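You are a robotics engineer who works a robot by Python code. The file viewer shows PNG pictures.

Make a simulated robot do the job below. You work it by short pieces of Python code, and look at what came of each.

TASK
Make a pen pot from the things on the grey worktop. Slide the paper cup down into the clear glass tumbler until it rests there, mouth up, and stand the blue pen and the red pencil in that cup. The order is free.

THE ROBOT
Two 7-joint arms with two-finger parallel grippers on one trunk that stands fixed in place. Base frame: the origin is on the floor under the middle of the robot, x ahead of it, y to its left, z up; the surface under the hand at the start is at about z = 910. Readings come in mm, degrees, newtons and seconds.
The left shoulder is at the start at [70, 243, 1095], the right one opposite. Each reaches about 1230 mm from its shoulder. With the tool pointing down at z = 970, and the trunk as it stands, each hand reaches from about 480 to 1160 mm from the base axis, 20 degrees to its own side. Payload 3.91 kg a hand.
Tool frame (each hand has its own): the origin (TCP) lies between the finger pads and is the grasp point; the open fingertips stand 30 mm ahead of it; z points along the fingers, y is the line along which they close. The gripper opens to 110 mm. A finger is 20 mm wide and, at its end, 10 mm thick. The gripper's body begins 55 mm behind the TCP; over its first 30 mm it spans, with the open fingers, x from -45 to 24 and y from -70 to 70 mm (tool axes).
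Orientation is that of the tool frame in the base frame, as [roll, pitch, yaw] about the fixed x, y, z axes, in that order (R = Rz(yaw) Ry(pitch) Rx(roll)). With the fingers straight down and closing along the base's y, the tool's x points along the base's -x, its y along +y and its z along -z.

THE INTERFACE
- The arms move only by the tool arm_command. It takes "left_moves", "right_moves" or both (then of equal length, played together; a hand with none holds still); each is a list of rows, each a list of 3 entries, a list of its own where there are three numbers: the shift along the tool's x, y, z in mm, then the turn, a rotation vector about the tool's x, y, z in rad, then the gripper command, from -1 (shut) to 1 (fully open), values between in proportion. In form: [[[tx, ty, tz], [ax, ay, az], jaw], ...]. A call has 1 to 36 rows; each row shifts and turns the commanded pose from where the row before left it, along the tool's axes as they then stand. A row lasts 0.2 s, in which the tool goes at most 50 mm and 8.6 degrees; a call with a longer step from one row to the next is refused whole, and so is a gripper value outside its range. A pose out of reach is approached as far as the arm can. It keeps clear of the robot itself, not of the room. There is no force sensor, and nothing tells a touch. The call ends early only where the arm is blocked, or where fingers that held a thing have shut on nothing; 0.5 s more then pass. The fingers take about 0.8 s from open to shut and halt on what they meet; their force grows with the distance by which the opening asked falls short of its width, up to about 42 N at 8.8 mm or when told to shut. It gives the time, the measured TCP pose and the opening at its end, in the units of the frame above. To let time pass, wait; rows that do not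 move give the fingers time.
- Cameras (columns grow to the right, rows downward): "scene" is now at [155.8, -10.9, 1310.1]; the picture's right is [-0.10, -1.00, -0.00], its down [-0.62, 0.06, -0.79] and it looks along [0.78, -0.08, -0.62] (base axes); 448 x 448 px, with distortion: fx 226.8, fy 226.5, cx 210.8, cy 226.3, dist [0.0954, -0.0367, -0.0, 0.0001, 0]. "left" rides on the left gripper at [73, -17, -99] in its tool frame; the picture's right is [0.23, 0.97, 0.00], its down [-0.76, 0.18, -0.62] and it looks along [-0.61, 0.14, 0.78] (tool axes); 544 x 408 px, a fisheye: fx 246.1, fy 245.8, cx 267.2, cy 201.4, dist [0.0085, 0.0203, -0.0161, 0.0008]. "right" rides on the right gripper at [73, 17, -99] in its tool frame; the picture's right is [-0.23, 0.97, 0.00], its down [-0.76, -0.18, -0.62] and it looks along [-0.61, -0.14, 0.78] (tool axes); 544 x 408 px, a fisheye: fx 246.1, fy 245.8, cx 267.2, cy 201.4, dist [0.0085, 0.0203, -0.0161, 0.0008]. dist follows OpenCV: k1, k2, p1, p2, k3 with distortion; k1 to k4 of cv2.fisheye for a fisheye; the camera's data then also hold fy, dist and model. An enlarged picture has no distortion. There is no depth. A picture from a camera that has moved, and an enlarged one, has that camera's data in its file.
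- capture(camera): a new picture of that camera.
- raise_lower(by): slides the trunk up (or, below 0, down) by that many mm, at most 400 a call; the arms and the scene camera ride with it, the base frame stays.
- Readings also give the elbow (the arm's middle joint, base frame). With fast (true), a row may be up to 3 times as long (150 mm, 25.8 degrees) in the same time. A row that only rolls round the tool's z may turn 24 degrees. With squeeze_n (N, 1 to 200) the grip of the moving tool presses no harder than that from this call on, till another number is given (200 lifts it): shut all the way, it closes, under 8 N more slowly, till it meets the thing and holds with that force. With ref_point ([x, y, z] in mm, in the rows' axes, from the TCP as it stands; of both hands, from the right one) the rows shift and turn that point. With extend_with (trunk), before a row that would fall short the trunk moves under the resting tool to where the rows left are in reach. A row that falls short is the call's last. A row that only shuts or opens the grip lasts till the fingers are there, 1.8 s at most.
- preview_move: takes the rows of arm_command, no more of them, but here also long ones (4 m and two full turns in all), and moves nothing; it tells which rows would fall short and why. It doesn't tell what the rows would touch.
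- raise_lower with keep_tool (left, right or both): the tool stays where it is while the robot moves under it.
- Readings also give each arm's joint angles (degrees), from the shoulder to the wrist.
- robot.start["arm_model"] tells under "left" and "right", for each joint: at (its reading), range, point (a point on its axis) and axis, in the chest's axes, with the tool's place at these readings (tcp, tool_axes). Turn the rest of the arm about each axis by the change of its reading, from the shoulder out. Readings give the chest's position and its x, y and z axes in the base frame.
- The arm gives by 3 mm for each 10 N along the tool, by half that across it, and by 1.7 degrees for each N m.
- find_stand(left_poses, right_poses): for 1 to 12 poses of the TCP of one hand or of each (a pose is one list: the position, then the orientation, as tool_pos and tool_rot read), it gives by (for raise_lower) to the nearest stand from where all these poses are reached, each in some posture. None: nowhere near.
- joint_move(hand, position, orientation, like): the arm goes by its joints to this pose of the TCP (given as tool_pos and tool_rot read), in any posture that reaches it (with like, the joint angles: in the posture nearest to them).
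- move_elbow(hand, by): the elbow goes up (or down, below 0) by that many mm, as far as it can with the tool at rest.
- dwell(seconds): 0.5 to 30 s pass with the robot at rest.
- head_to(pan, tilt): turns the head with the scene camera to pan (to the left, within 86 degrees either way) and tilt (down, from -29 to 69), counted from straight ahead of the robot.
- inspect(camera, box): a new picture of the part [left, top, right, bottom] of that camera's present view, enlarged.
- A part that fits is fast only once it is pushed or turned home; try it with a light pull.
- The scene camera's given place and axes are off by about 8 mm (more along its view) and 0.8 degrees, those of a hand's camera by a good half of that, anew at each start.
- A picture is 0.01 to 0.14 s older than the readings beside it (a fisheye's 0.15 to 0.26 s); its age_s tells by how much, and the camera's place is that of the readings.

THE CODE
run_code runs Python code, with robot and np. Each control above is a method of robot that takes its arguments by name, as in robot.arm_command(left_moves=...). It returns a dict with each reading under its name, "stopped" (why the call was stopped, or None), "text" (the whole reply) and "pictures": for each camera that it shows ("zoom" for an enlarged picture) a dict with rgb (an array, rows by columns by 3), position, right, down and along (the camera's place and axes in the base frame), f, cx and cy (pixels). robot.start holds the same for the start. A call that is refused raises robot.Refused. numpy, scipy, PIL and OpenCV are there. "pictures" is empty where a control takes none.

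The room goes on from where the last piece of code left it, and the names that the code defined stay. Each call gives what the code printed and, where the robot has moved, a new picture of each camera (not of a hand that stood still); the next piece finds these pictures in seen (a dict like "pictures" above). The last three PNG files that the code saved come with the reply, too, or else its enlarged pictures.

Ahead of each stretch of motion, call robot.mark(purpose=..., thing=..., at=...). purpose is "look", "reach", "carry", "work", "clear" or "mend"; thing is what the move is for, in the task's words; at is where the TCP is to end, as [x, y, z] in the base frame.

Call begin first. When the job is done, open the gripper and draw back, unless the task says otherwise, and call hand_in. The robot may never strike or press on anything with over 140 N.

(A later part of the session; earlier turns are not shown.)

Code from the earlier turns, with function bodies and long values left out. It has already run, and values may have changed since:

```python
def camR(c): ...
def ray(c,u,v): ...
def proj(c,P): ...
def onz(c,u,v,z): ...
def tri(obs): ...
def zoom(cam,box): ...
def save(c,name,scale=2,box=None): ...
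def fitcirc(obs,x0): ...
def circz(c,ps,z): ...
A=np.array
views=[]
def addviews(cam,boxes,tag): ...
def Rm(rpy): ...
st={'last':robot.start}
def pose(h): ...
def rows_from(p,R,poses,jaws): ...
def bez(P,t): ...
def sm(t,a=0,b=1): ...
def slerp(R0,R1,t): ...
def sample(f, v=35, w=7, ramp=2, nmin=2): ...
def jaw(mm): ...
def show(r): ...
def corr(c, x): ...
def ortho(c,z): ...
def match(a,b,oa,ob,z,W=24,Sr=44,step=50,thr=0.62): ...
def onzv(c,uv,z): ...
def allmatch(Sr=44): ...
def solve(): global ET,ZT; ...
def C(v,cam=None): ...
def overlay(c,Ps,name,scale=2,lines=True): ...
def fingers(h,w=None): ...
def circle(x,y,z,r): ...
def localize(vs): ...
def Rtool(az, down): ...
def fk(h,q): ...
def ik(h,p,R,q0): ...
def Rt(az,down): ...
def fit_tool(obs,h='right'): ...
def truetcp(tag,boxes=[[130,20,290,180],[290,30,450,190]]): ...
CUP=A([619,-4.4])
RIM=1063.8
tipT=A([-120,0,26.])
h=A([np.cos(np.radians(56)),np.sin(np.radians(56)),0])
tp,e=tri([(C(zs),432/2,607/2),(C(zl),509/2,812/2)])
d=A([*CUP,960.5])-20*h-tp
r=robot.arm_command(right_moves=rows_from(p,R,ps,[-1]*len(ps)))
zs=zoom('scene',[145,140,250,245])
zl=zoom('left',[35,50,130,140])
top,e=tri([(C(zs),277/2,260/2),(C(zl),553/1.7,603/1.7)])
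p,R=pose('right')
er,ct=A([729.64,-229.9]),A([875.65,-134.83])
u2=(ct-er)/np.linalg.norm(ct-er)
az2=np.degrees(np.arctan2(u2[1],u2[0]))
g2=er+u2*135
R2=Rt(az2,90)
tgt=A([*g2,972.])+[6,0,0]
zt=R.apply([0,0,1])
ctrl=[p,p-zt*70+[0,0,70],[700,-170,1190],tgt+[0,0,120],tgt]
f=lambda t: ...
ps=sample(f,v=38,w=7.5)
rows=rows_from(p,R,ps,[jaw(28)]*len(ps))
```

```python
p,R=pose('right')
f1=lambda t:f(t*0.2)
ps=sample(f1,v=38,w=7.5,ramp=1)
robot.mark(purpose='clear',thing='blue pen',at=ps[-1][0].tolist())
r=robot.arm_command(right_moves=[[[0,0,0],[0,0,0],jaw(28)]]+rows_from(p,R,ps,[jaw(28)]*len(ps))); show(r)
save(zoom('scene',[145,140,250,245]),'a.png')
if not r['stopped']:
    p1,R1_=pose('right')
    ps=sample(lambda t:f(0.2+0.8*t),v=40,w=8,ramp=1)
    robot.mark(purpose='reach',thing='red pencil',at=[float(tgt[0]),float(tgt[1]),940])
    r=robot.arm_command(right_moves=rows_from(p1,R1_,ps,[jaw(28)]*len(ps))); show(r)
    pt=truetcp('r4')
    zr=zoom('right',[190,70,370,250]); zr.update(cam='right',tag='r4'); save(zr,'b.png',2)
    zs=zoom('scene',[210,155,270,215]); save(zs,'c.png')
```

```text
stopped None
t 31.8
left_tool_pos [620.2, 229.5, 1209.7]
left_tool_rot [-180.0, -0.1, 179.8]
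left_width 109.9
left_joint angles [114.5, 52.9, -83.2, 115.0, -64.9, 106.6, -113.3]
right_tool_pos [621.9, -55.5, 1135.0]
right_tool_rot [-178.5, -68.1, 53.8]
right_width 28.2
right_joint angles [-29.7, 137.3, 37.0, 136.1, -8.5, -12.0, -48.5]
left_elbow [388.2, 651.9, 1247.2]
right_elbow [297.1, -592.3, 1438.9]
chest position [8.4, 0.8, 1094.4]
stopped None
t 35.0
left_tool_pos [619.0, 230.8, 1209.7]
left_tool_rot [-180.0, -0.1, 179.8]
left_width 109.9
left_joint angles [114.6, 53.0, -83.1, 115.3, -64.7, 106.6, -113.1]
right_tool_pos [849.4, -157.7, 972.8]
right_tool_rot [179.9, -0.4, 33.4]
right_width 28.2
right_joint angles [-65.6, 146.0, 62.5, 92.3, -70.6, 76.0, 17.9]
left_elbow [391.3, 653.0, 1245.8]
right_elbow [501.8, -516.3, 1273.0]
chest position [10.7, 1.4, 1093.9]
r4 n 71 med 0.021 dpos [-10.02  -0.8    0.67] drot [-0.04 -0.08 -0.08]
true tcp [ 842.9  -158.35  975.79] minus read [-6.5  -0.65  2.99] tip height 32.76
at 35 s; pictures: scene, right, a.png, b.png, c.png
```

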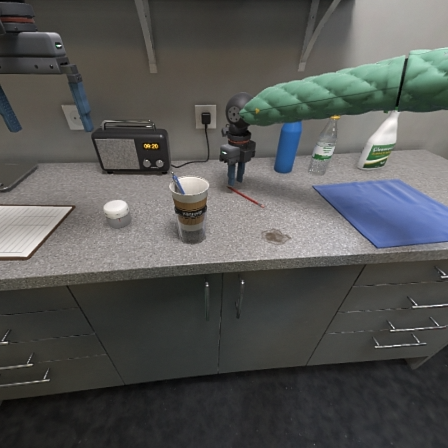

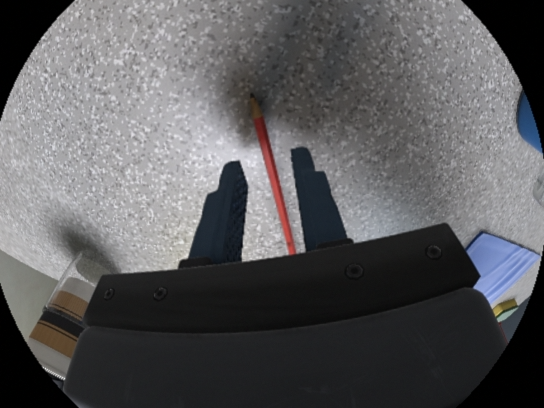

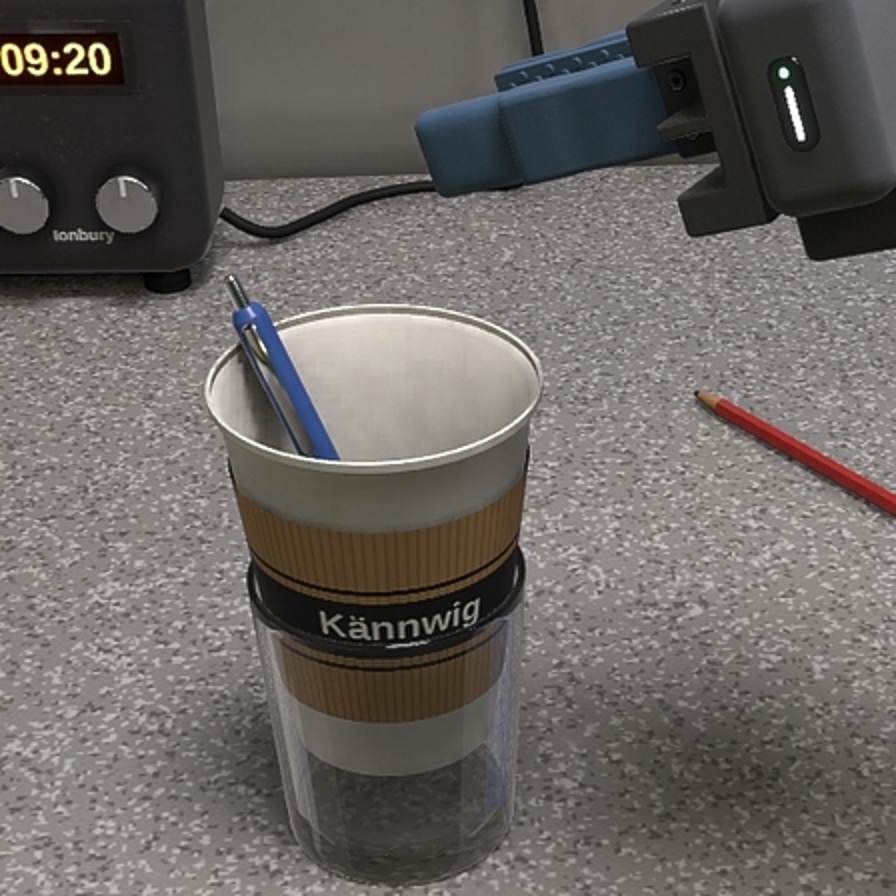

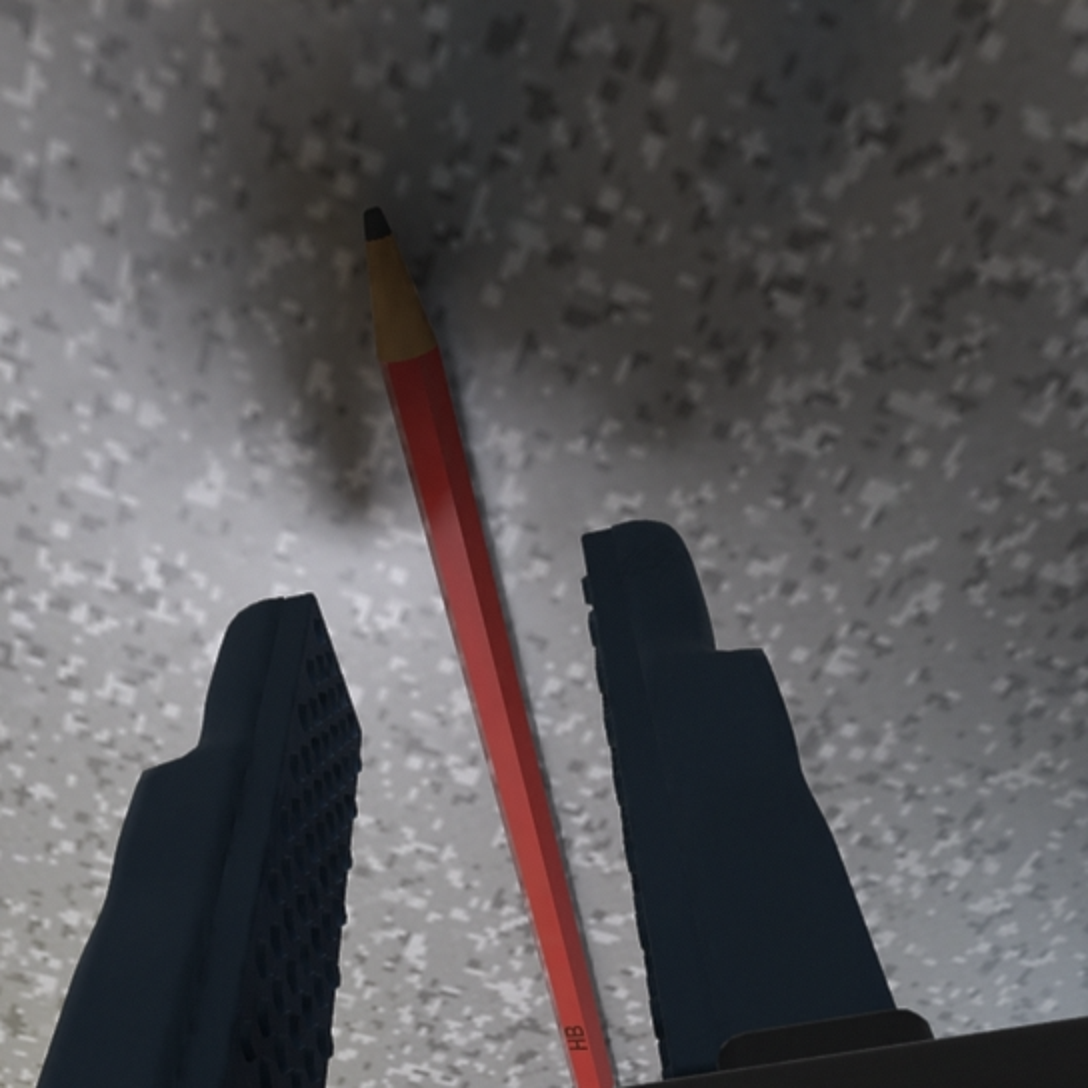

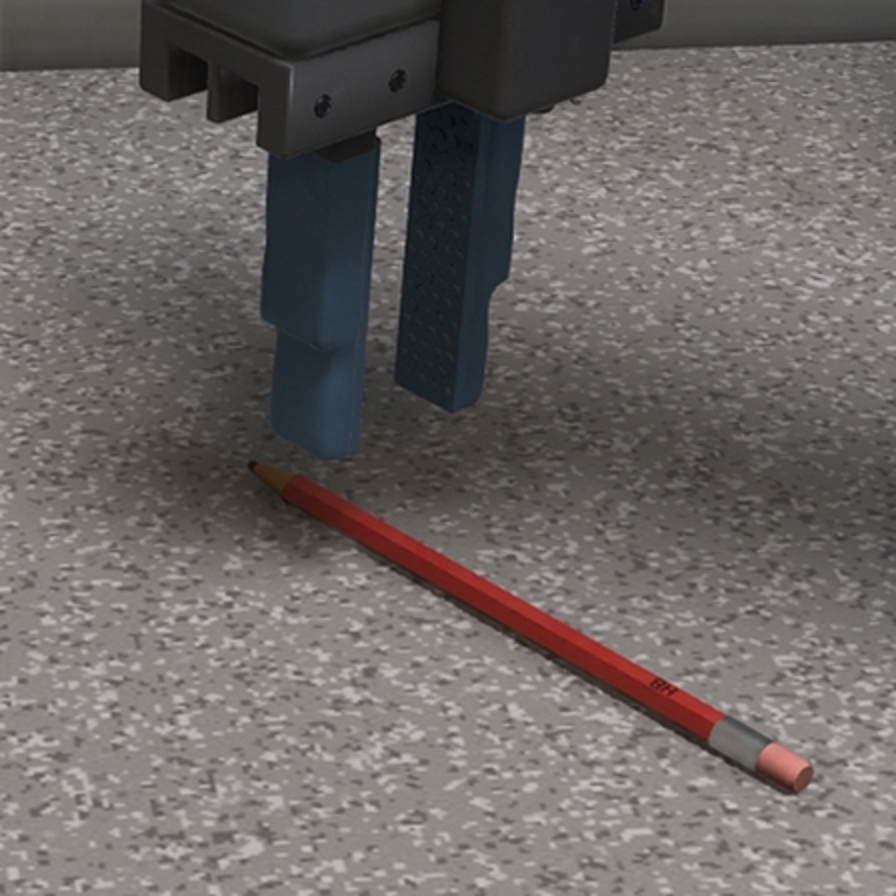

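```python
b=C(zr); t1,t2=onz(b,372/2,209/2,916.7),onz(b,588/2,1060/2,916.7); print(t1,t2,np.degrees(np.arctan2(*(t1-t2)[1::-1])))
uu=(t1-t2)/np.linalg.norm(t1-t2); g=t1-uu*38; print(g)
p,R=pose('right'); d=A([*(g-pt)[:2],-32.6]); print(d)
ps=[(p+d*[sm(t,0,.7),sm(t,0,.7),t],R) for t in (0.25,0.6,0.87,1)]
rows=rows_from(p,R,ps,[jaw(28)]*4)
print(robot.preview_move(right_moves=rows)['text'])
print(robot.preview_move(right_moves=rows+[[[0,0,20],[0,0,0],0]])['text'])
q=ik('right',fk('right',A(st['last']['right_joint angles']))[0]+d,fk('right',A(st['last']['right_joint angles']))[1],A(st['last']['right_joint angles'])); print(q)
```

```text
[ 875.54 -135.29  916.7 ] [ 754.69 -213.88  916.7 ] 33.03411036409327
[ 843.68 -156.01  916.7 ]
[  0.78   2.34 -32.6 ]
right hand would fall short: row 1, 2, 4 (row 1: joint 1, 2 at its end (1 is at the shoulder); short by 8.0 mm and 0.0 degrees; another posture of the arm reaches the last pose; with extend_with the robot looks for a place from which the rows are in reach)
right hand would fall short: row 1, 2, 4, 5 (row 1: joint 1, 2 at its end (1 is at the shoulder); short by 8.0 mm and 0.0 degrees; another posture of the arm reaches the last pose; with extend_with the robot looks for a place from which the rows are in reach)
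[-67.44 146.34  61.67  92.53 -72.03  73.9   18.52]
at 35 s; pictures: scene
```

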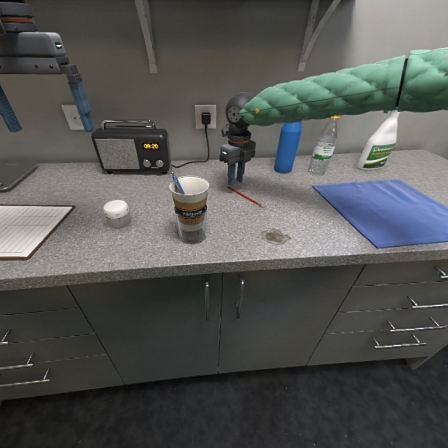

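```python
r=robot.raise_lower(by=-32); show(r)
pt=truetcp('r5')
zr=zoom('right',[190,70,370,250]); zr.update(cam='right',tag='r5'); save(zr,'b.png',1.6)
zs=zoom('scene',[210,150,270,210]); save(zs,'c.png')
print(robot.preview_move(right_moves=[[[0,0,0],[0,0,0],-1],[[0,0,-15],[0,0,0],-1],[[0,0,-30],[0,0,0],-1]])['text'])
```

```text
stopped None
t 36.1
left_tool_pos [619.2, 229.7, 1180.0]
left_tool_rot [-180.0, 0.0, 179.8]
left_width 109.9
left_joint angles [115.0, 53.0, -83.5, 115.3, -64.7, 106.4, -113.2]
right_tool_pos [849.2, -157.2, 939.9]
right_tool_rot [179.9, -0.4, 33.4]
right_width 28.2
right_joint angles [-65.7, 146.0, 62.6, 92.3, -70.7, 76.1, 17.9]
left_elbow [389.1, 651.9, 1217.4]
right_elbow [501.2, -518.2, 1242.9]
chest position [10.5, 1.8, 1062.3]
r5 n 38 med 0.024 dpos [-8.79 -1.02  1.99] drot [ 0.01 -0.03  0.01]
true tcp [ 844.35 -158.27  944.38] minus read [-4.85 -1.07  4.48] tip height 1.35
every row is in reach
at 36 s; pictures: scene, right, left, b.png, c.png
```

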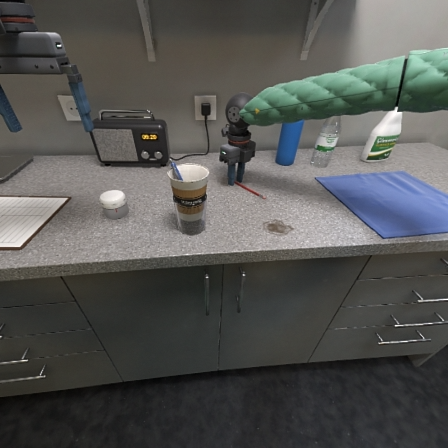

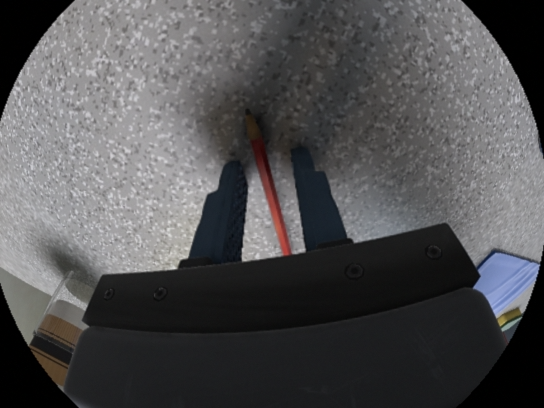

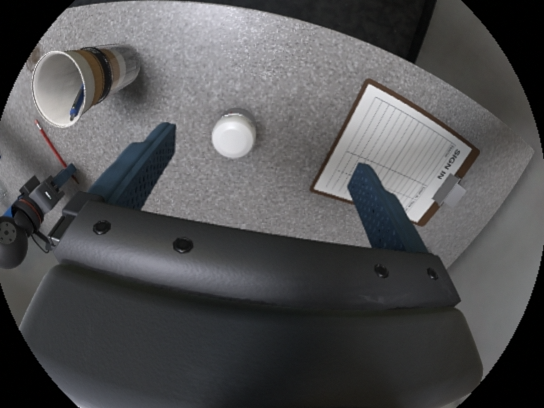

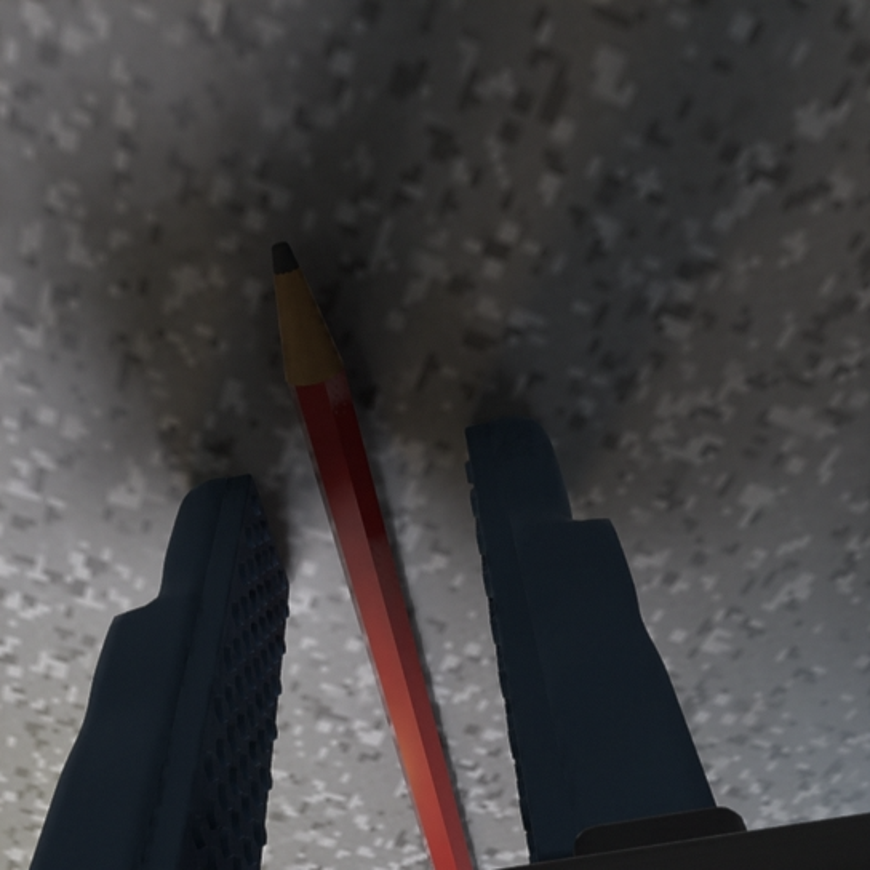

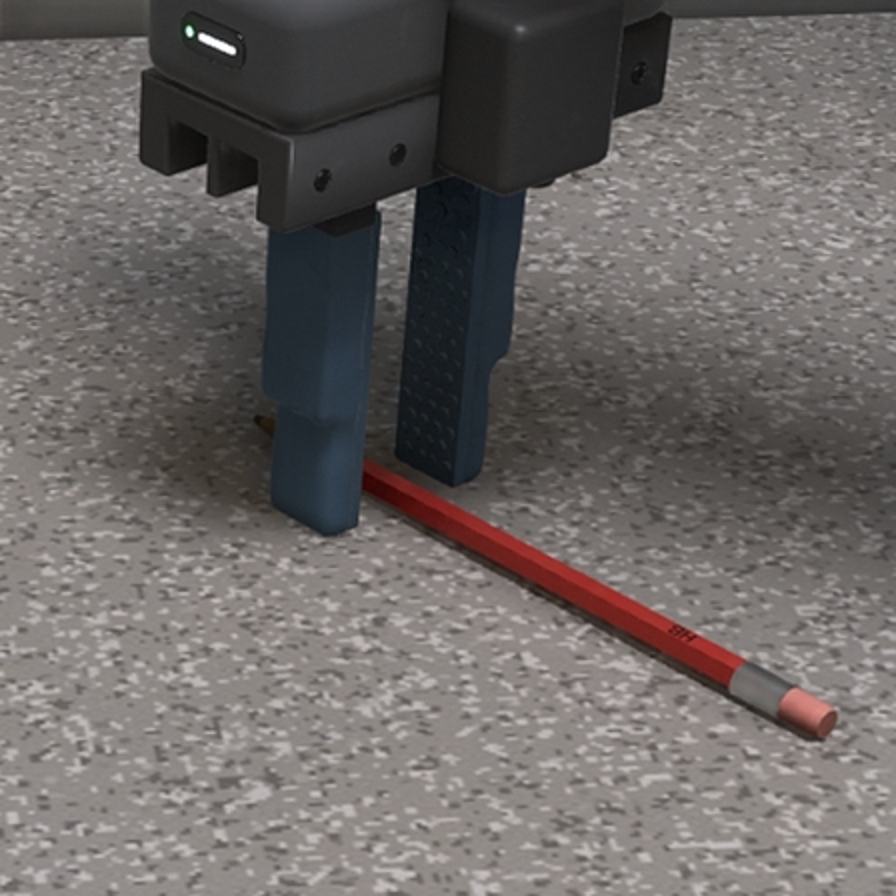

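```python
r=robot.arm_command(right_moves=[[[0,0,0],[0,0,0],-1]],squeeze_n=20); show(r)
pt=truetcp('r6')
addviews('left',[[20,20,170,170],[120,10,260,150]],'l6'); localize(views[-2:])
addviews('scene',[[215,165,315,265],[110,180,210,280]],'s3'); localize(views[-2:])
zr=zoom('right',[210,90,330,210]); save(zr,'a.png',1.6)
zs=zoom('scene',[150,150,235,235]); zs.update(cam='scene',tag='s3'); save(zs,'b.png')
zl=zoom('left',[30,55,115,135]); zl.update(cam='left',tag='l6'); save(zl,'c.png')
```

```text
stopped None
t 37.5
left_tool_pos [618.8, 230.0, 1179.3]
left_tool_rot [-180.0, -0.1, 179.8]
left_width 109.9
left_joint angles [114.9, 53.0, -83.6, 115.2, -64.7, 106.4, -113.3]
right_tool_pos [849.7, -157.0, 939.9]
right_tool_rot [179.9, -0.1, 33.4]
right_width 6.6
right_joint angles [-65.6, 146.1, 62.5, 92.1, -70.5, 76.2, 17.8]
left_elbow [389.1, 651.9, 1217.4]
right_elbow [500.4, -516.1, 1241.7]
chest position [10.7, 2.0, 1062.1]
r6 n 39 med 0.023 dpos [-9.77 -0.68  2.29] drot [ 0.04 -0.2  -0.12]
true tcp [ 843.66 -158.11  944.39] minus read [-6.04 -1.11  4.49] tip height 1.37
l6 n 541 med 0.089 dpos [ 1.11 -0.31  0.8 ] drot [0.06 0.02 0.05]
s3 n 758 med 0.03 dpos [-0.15 -0.11  0.19] drot [ 0.01 -0.01  0.  ]
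at 37 s; pictures: scene, right, a.png, b.png, c.png
```

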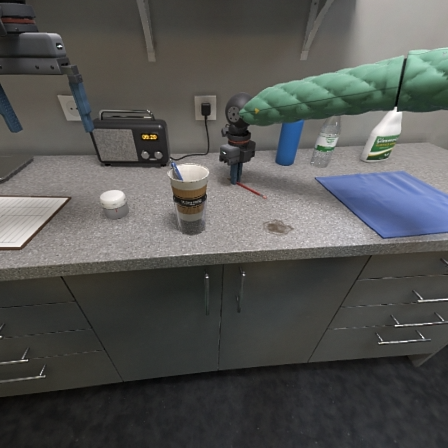

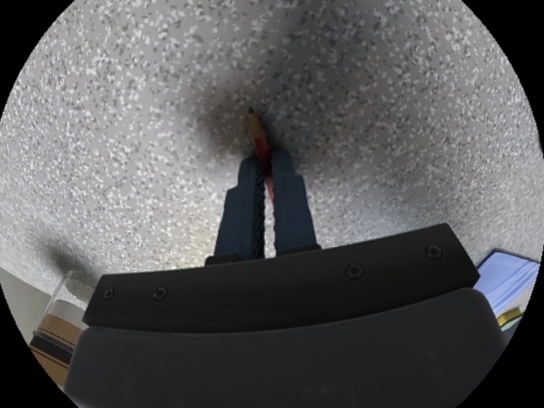

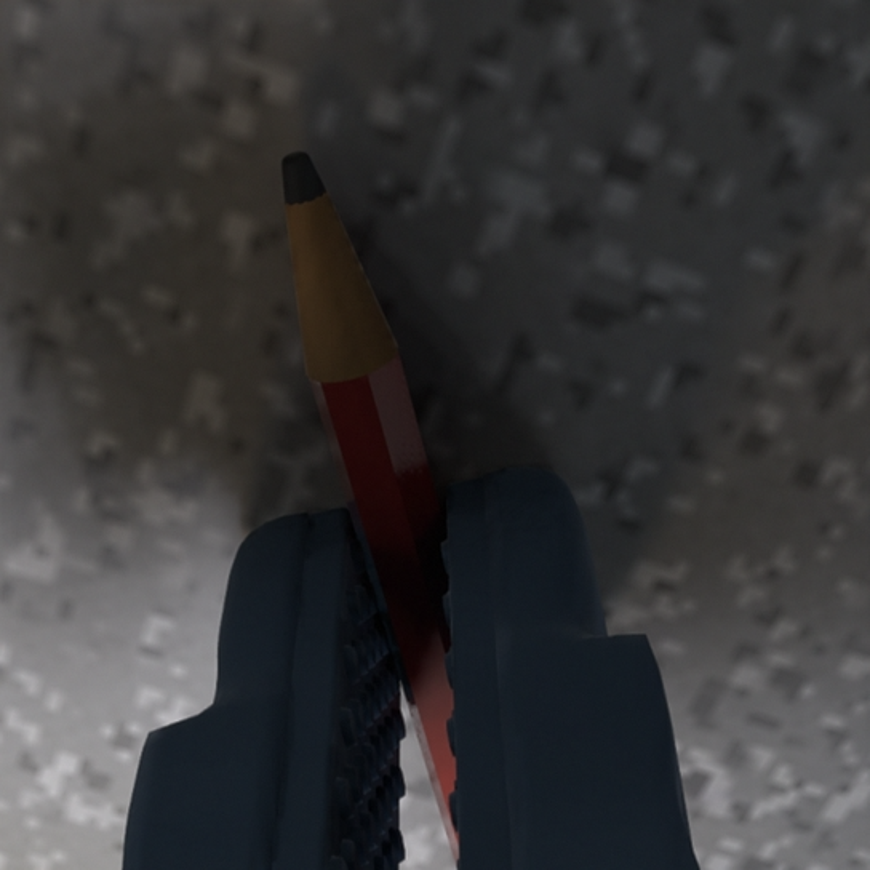

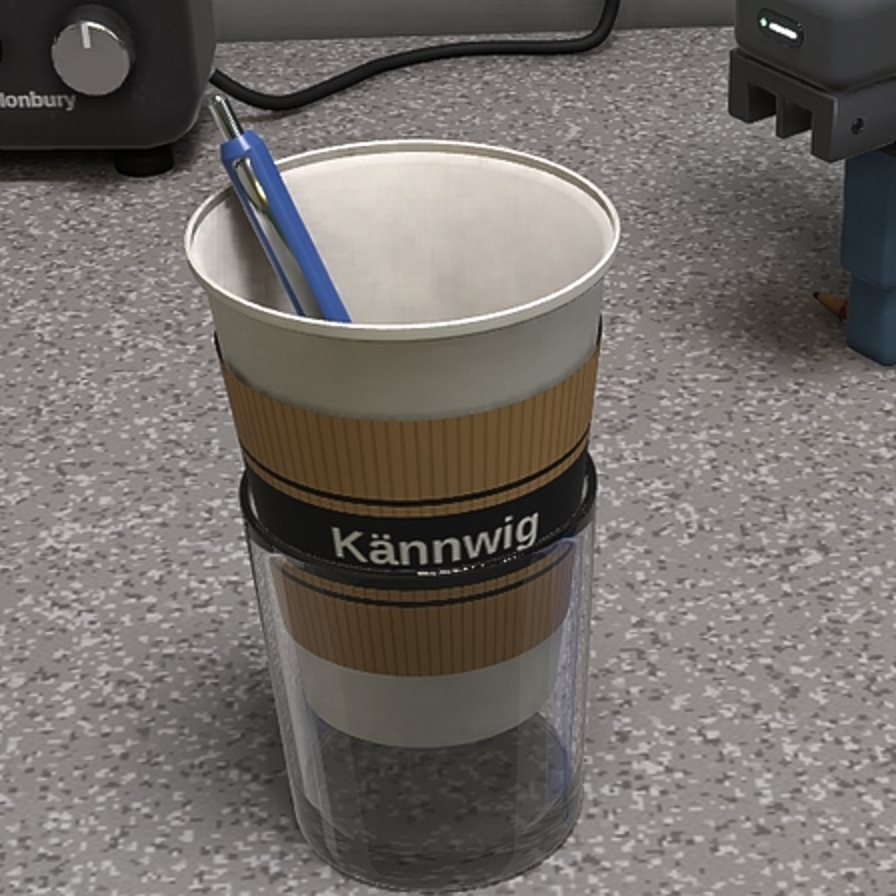

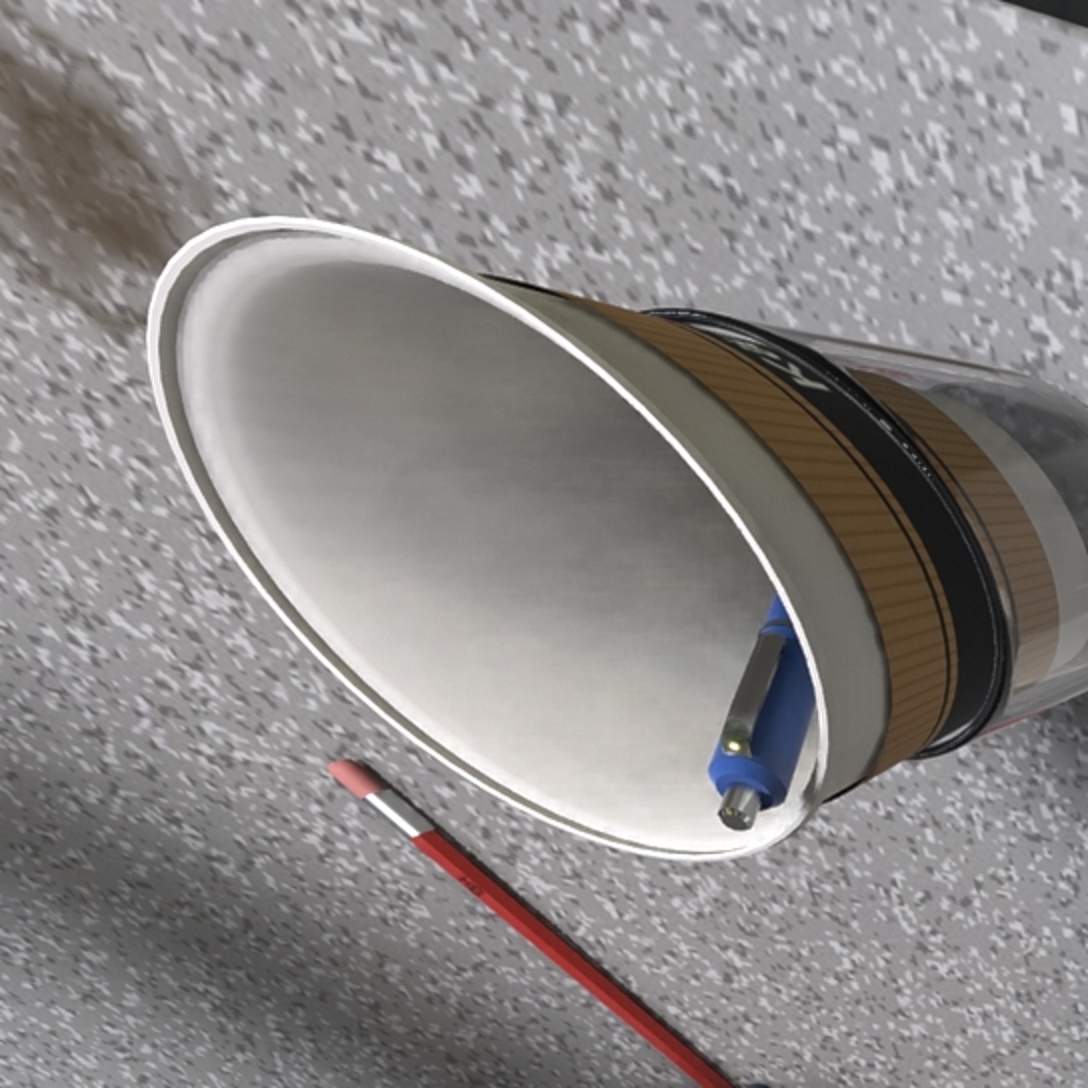

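```python
ptop3,e=tri([(C(zs),218/2,102/2),(C(zl),735/2,815/2)]); print('pen top',ptop3,e,np.degrees(np.arctan2(*(ptop3[:2]-CUP)[::-1])),np.linalg.norm(ptop3[:2]-CUP))
nn=A([h[1],-h[0],0])
p,R=pose('right'); R1=Rt(56,15); endT=A([-135,0,27.5])
tgt=A([*CUP,1092])-8*h+14*nn-R1.apply(endT)+[4,1.5,-2]
ctrl=[p,p+[0,0,130],[770,-150,1235],tgt+[35,-30,25],tgt]
f=lambda t:(bez(ctrl,t),slerp(R,R1,sm(t,0.05,0.9)))
ps=sample(f,v=36,w=7)
for q,S in ps:
    tp=q+S.apply(endT); print(q.round(),tp.round(),round(np.linalg.norm(tp[:2]-CUP)))
rows=rows_from(p,R,ps,[-1]*len(ps))
ext=rows_from(tgt,R1,[(tgt-6*h+[0,0,-133],R1)],[-1])
tx=robot.preview_move(right_moves=rows+ext)['text']; print(len(rows),tx)
if 'every row' in tx and abs(np.degrees(np.arctan2(*(ptop3[:2]-CUP)[::-1]))-56)<15:
    robot.mark(purpose='carry',thing='red pencil',at=(tgt-6*h+[0,0,-132]).tolist())
    r=robot.arm_command(right_moves=rows); show(r)
    addviews('left',[[20,20,170,170],[120,10,260,150]],'l7'); localize(views[-2:])
    addviews('scene',[[215,165,315,265],[110,180,210,280]],'s4'); localize(views[-2:])
    zs=zoom('scene',[125,65,265,205]); zl=zoom('left',[10,60,110,150])
    zs.update(cam='scene',tag='s4'); zl.update(cam='left',tag='l7')
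    p,R=pose('right'); L=[p+R.apply([[39,0,27.5],endT]),circle(*CUP,RIM,45)]
    overlay(C(zs),L,'a.png'); overlay(C(zl),L,'b.png')
```

```text
pen top [ 643.42   32.61 1082.15] [np.float64(0.2), np.float64(0.2)] 56.57833483561648 44.344132286898486
[ 849. -157.  952.] [ 737. -231.  924.] 256
[ 848. -157.  975.] [ 735. -231.  947.] 255
[ 842. -156. 1009.] [ 731. -230.  977.] 252
[ 834. -153. 1043.] [ 725. -228. 1002.] 247
[ 823. -149. 1076.] [ 719. -223. 1023.] 241
[ 809. -143. 1106.] [ 713. -216. 1039.] 231
[ 796. -137. 1130.] [ 708. -206. 1050.] 220
[ 783. -129. 1151.] [ 704. -194. 1059.] 208
[ 769. -121. 1170.] [ 700. -180. 1067.] 193
[ 755. -112. 1186.] [ 696. -164. 1073.] 177
[ 740. -101. 1201.] [ 692. -145. 1079.] 159
[ 724.  -89. 1213.] [ 687. -124. 1085.] 138
[ 706.  -75. 1224.] [ 681. -101. 1091.] 114
[ 685.  -57. 1232.] [ 671.  -72. 1096.] 86
[ 660.  -33. 1235.] [ 654.  -41. 1098.] 51
[ 643.  -18. 1232.] [ 638.  -25. 1094.] 28
[ 635.  -10. 1228.] [ 630.  -17. 1090.] 17
17 every row is in reach
stopped stopped in row 7 (right hand): the held thing left the tool; the commanded pose is now the measured one
t 39.4
left_tool_pos [620.9, 229.1, 1177.5]
left_tool_rot [-180.0, -0.2, 179.8]
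left_width 109.9
left_joint angles [114.8, 52.9, -83.6, 115.1, -64.8, 106.4, -113.4]
right_tool_pos [799.2, -137.7, 1126.9]
right_tool_rot [-176.7, -23.1, 38.5]
right_width 0.2
right_joint angles [-53.7, 137.6, 68.5, 102.3, -67.5, 65.4, 16.3]
left_elbow [390.6, 652.1, 1217.1]
right_elbow [421.3, -582.2, 1302.2]
chest position [10.5, 1.4, 1062.2]
l7 n 549 med 0.088 dpos [-0.44 -1.    2.02] drot [ 0.16 -0.14  0.02]
s4 n 777 med 0.028 dpos [-0.54 -0.3   0.28] drot [ 0.02 -0.03  0.01]
at 39 s; pictures: scene, right, a.png, b.png
```

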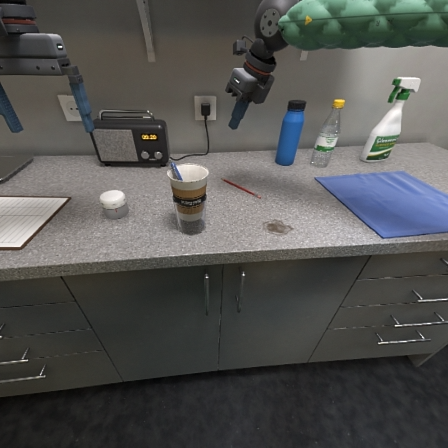

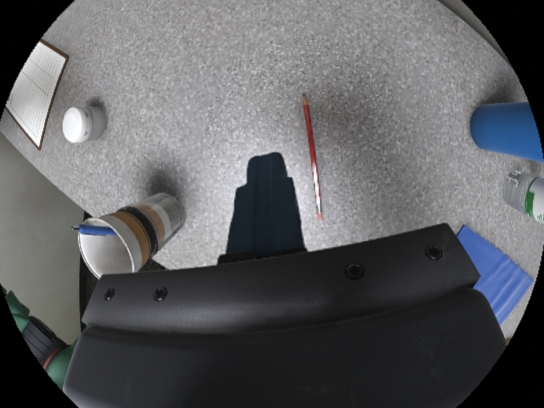

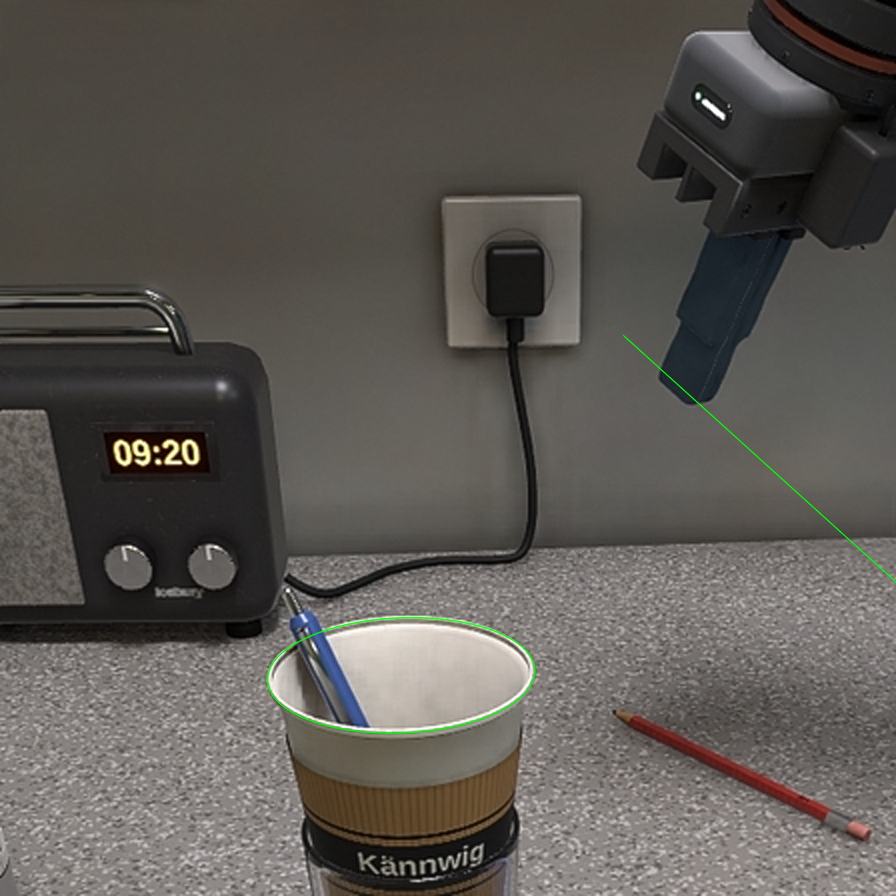

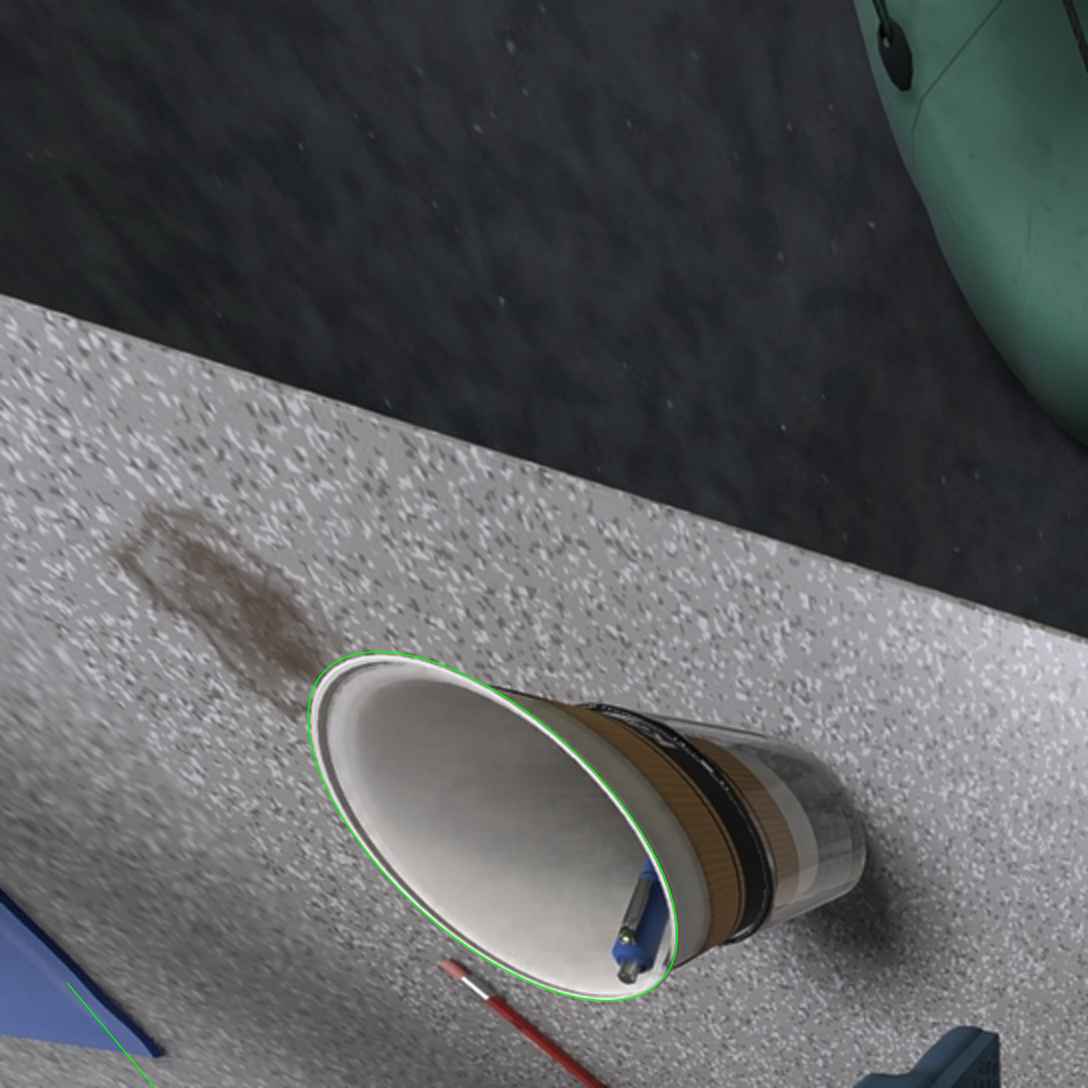

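```python
pt=truetcp('r7',[[150,30,310,190],[290,40,450,230]])
zr=zoom('right',[235,85,375,225]); zr.update(cam='right',tag='r7'); save(zr,'a.png',2)
zs=zoom('scene',[215,160,270,215]); zs.update(cam='scene',tag='s4'); save(zs,'b.png')
zf=zoom('scene',[220,95,258,133]); zf.update(cam='scene',tag='s4'); save(zf,'c.png')
```

```text
r7 n 408 med 0.025 dpos [-10.45  -1.27   0.32] drot [-0.06 -0.25 -0.  ]
true tcp [ 791.84 -139.41 1132.39] minus read [-7.36 -1.71  5.49] tip height 189.36
at 39 s; pictures: a.png, b.png, c.png
```

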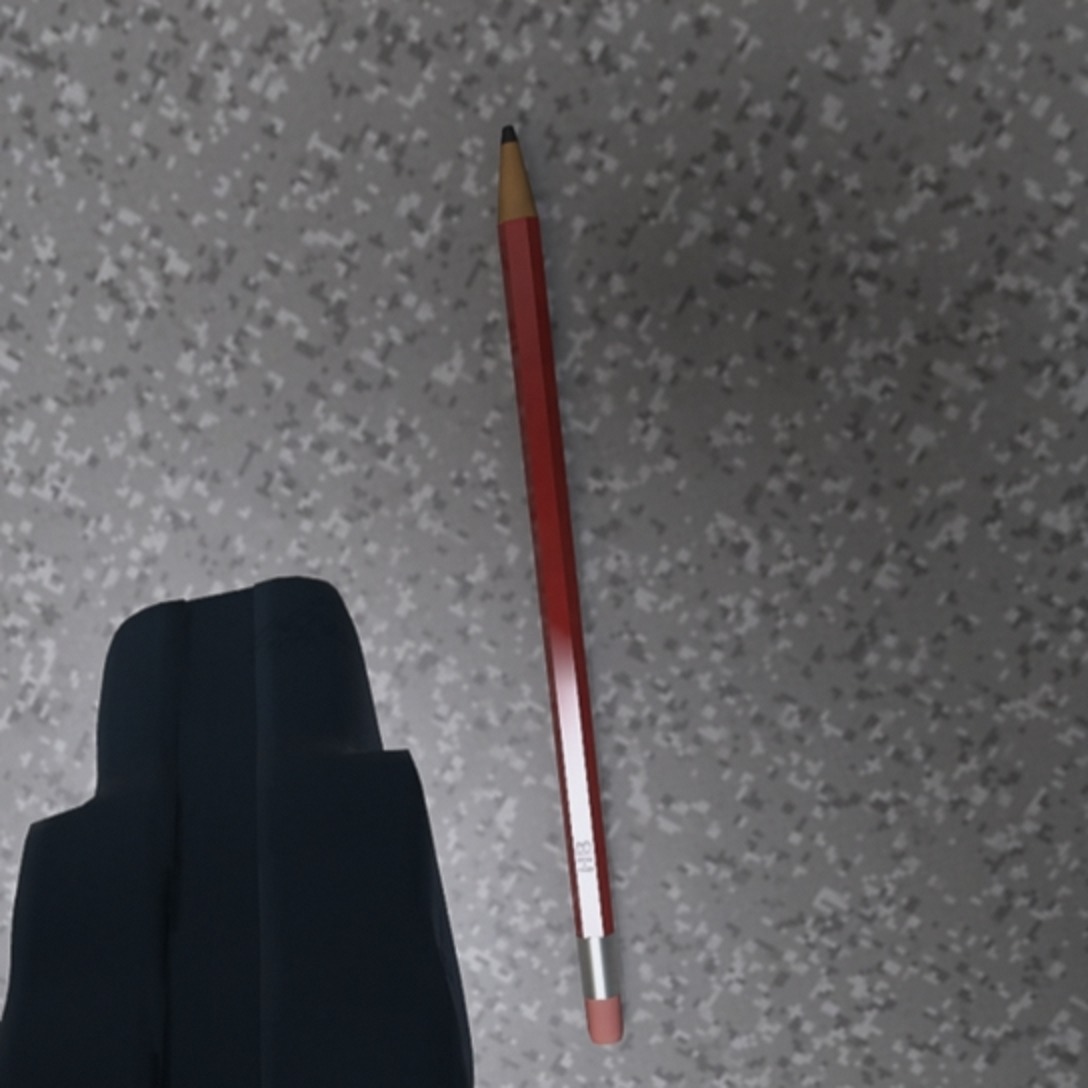

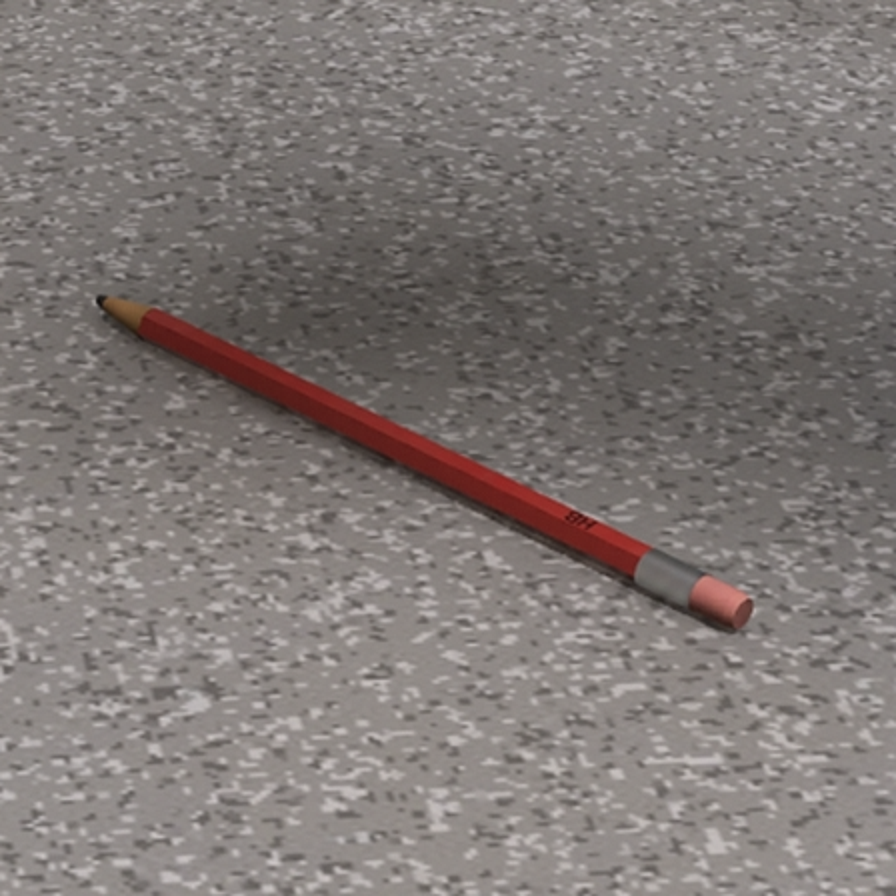

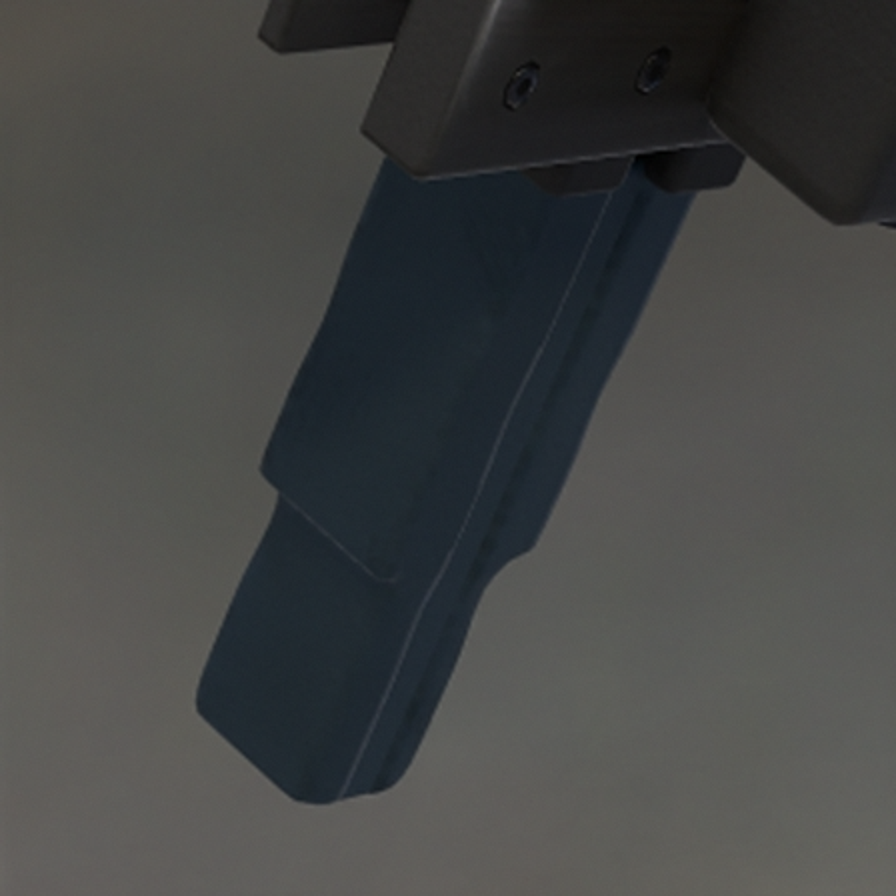

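```python
ct3,e1=tri([(C(zr),507/2,126/2),(C(zs),99/2,299/2)]); er3,e2=tri([(C(zr),606/2,1038/2),(C(zs),743/2,613/2)]); print(ct3,e1,er3,e2)
u2=(ct3-er3)[:2]; print(np.linalg.norm(u2)); u2/=np.linalg.norm(u2); az2=np.degrees(np.arctan2(u2[1],u2[0])); g2=er3[:2]+u2*125; print(az2,g2)
print('width',np.linalg.norm(onz(C(zr),523/2,450/2,916.5)-onz(C(zr),562/2,446/2,916.5)))
p,R=pose('right'); R2=Rt(az2,90); tgt=A([*g2,946.])+[6,1,0]
ctrl=[p,tgt+[0,0,70],tgt]
ps=sample(lambda t:(bez(ctrl,t),slerp(R,R2,sm(t,-0.2,0.75))),v=32,w=7)
rows=rows_from(p,R,ps,[jaw(24)]*len(ps)); print(len(rows))
for dz in (0,10,25): print(dz,robot.preview_move(right_moves=rows+[[[0,0,dz],[0,0,0],0]])['text'])
```

```text
[ 876.18 -114.77  916.44] [np.float64(0.2), np.float64(0.2)] [ 736.5  -217.95  916.51] [np.float64(0.1), np.float64(0.1)]
173.6607983282211
36.45166963576843 [ 837.04 -143.68]
width 7.186402905847831
8
0 right hand would fall short: row 7 (row 7: joint 1, 2 at its end (1 is at the shoulder); short by 11.0 mm and 0.0 degrees; another posture of the arm reaches the last pose; with extend_with the robot looks for a place from which the rows are in reach)
10 right hand would fall short: row 7 (row 7: joint 1, 2 at its end (1 is at the shoulder); short by 11.0 mm and 0.0 degrees; another posture of the arm reaches the last pose; with extend_with the robot looks for a place from which the rows are in reach)
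25 right hand would fall short: row 7, 9 (row 7: joint 1, 2 at its end (1 is at the shoulder); short by 11.0 mm and 0.0 degrees; another posture of the arm reaches the last pose; with extend_with the robot looks for a place from which the rows are in reach)
at 39 s; pictures: scene
```

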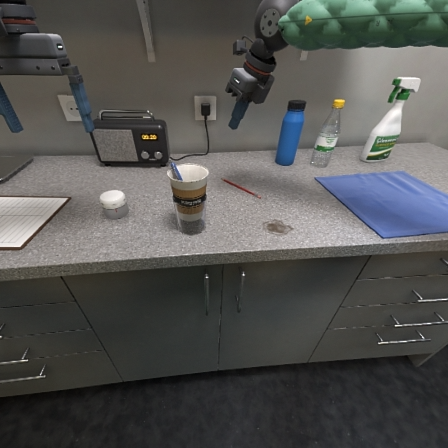

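```python
robot.mark(purpose='mend',thing='red pencil',at=[float(tgt[0]),float(tgt[1]),938])
r=robot.raise_lower(by=-70); show(r)
p,R=pose('right'); tgt=A([*g2,945.])+[6,1,0]
ctrl=[p,tgt+[0,0,50],tgt]
ps=sample(lambda t:(bez(ctrl,t),slerp(R,R2,sm(t,0,0.7))),v=28,w=7)
rows=rows_from(p,R,ps,[jaw(24)]*len(ps))
tx=robot.preview_move(right_moves=rows+[[[0,0,10],[0,0,0],0]])['text']; print(len(rows),tx)
if 'every row' in tx:
    r=robot.arm_command(right_moves=rows); show(r)
    pt=truetcp('r8')
    zr=zoom('right',[190,70,370,250]); zr.update(cam='right',tag='r8'); save(zr,'a.png',2)
    addviews('scene',[[215,150,315,250],[110,160,210,260]],'s5'); localize(views[-2:])
    u_,v_=proj(r['pictures']['scene'],[*g2,925])[0]
    zs=zoom('scene',[int(u_-19),int(v_-19),int(u_+19),int(v_+19)]); zs.update(cam='scene',tag='s5'); save(zs,'b.png')
```

```text
stopped None
t 40.8
left_tool_pos [618.3, 229.5, 1107.8]
left_tool_rot [-180.0, 0.0, 179.8]
left_width 109.9
left_joint angles [114.9, 53.0, -83.7, 115.3, -64.8, 106.2, -113.3]
right_tool_pos [798.2, -138.3, 1059.8]
right_tool_rot [-176.7, -23.1, 38.5]
right_width 0.2
right_joint angles [-53.8, 137.5, 68.6, 102.3, -67.6, 65.5, 16.3]
left_elbow [389.6, 653.0, 1146.4]
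right_elbow [420.6, -582.7, 1232.8]
chest position [8.5, -1.6, 993.7]
8 every row is in reach
stopped None
t 42.9
left_tool_pos [619.3, 229.5, 1108.1]
left_tool_rot [-180.0, -0.1, 179.8]
left_width 109.9
left_joint angles [115.0, 53.0, -83.6, 115.2, -64.7, 106.4, -113.3]
right_tool_pos [843.5, -141.1, 942.7]
right_tool_rot [-180.0, -0.3, 36.1]
right_width 24.0
right_joint angles [-64.7, 146.0, 69.3, 91.1, -69.8, 83.4, 16.2]
left_elbow [390.7, 652.6, 1148.2]
right_elbow [501.1, -516.0, 1180.9]
chest position [9.6, 1.7, 992.0]
r8 n 34 med 0.031 dpos [-9.49 -1.31  3.34] drot [-0.05  0.05 -0.  ]
true tcp [ 837.37 -142.6   950.08] minus read [-6.13 -1.5   7.38] tip height 7.05
s5 n 661 med 0.033 dpos [-0.2   0.13  0.72] drot [-0.02 -0.01  0.  ]
Traceback (most recent call last):
  File "code35", line 14, in <module>
    u_,v_=proj(r['pictures']['scene'],[*g2,925])[0]
               ~~~~~~~~~~~~~^^^^^^^^^
KeyError: 'scene'
at 43 s; pictures: scene, right, left, a.png
```

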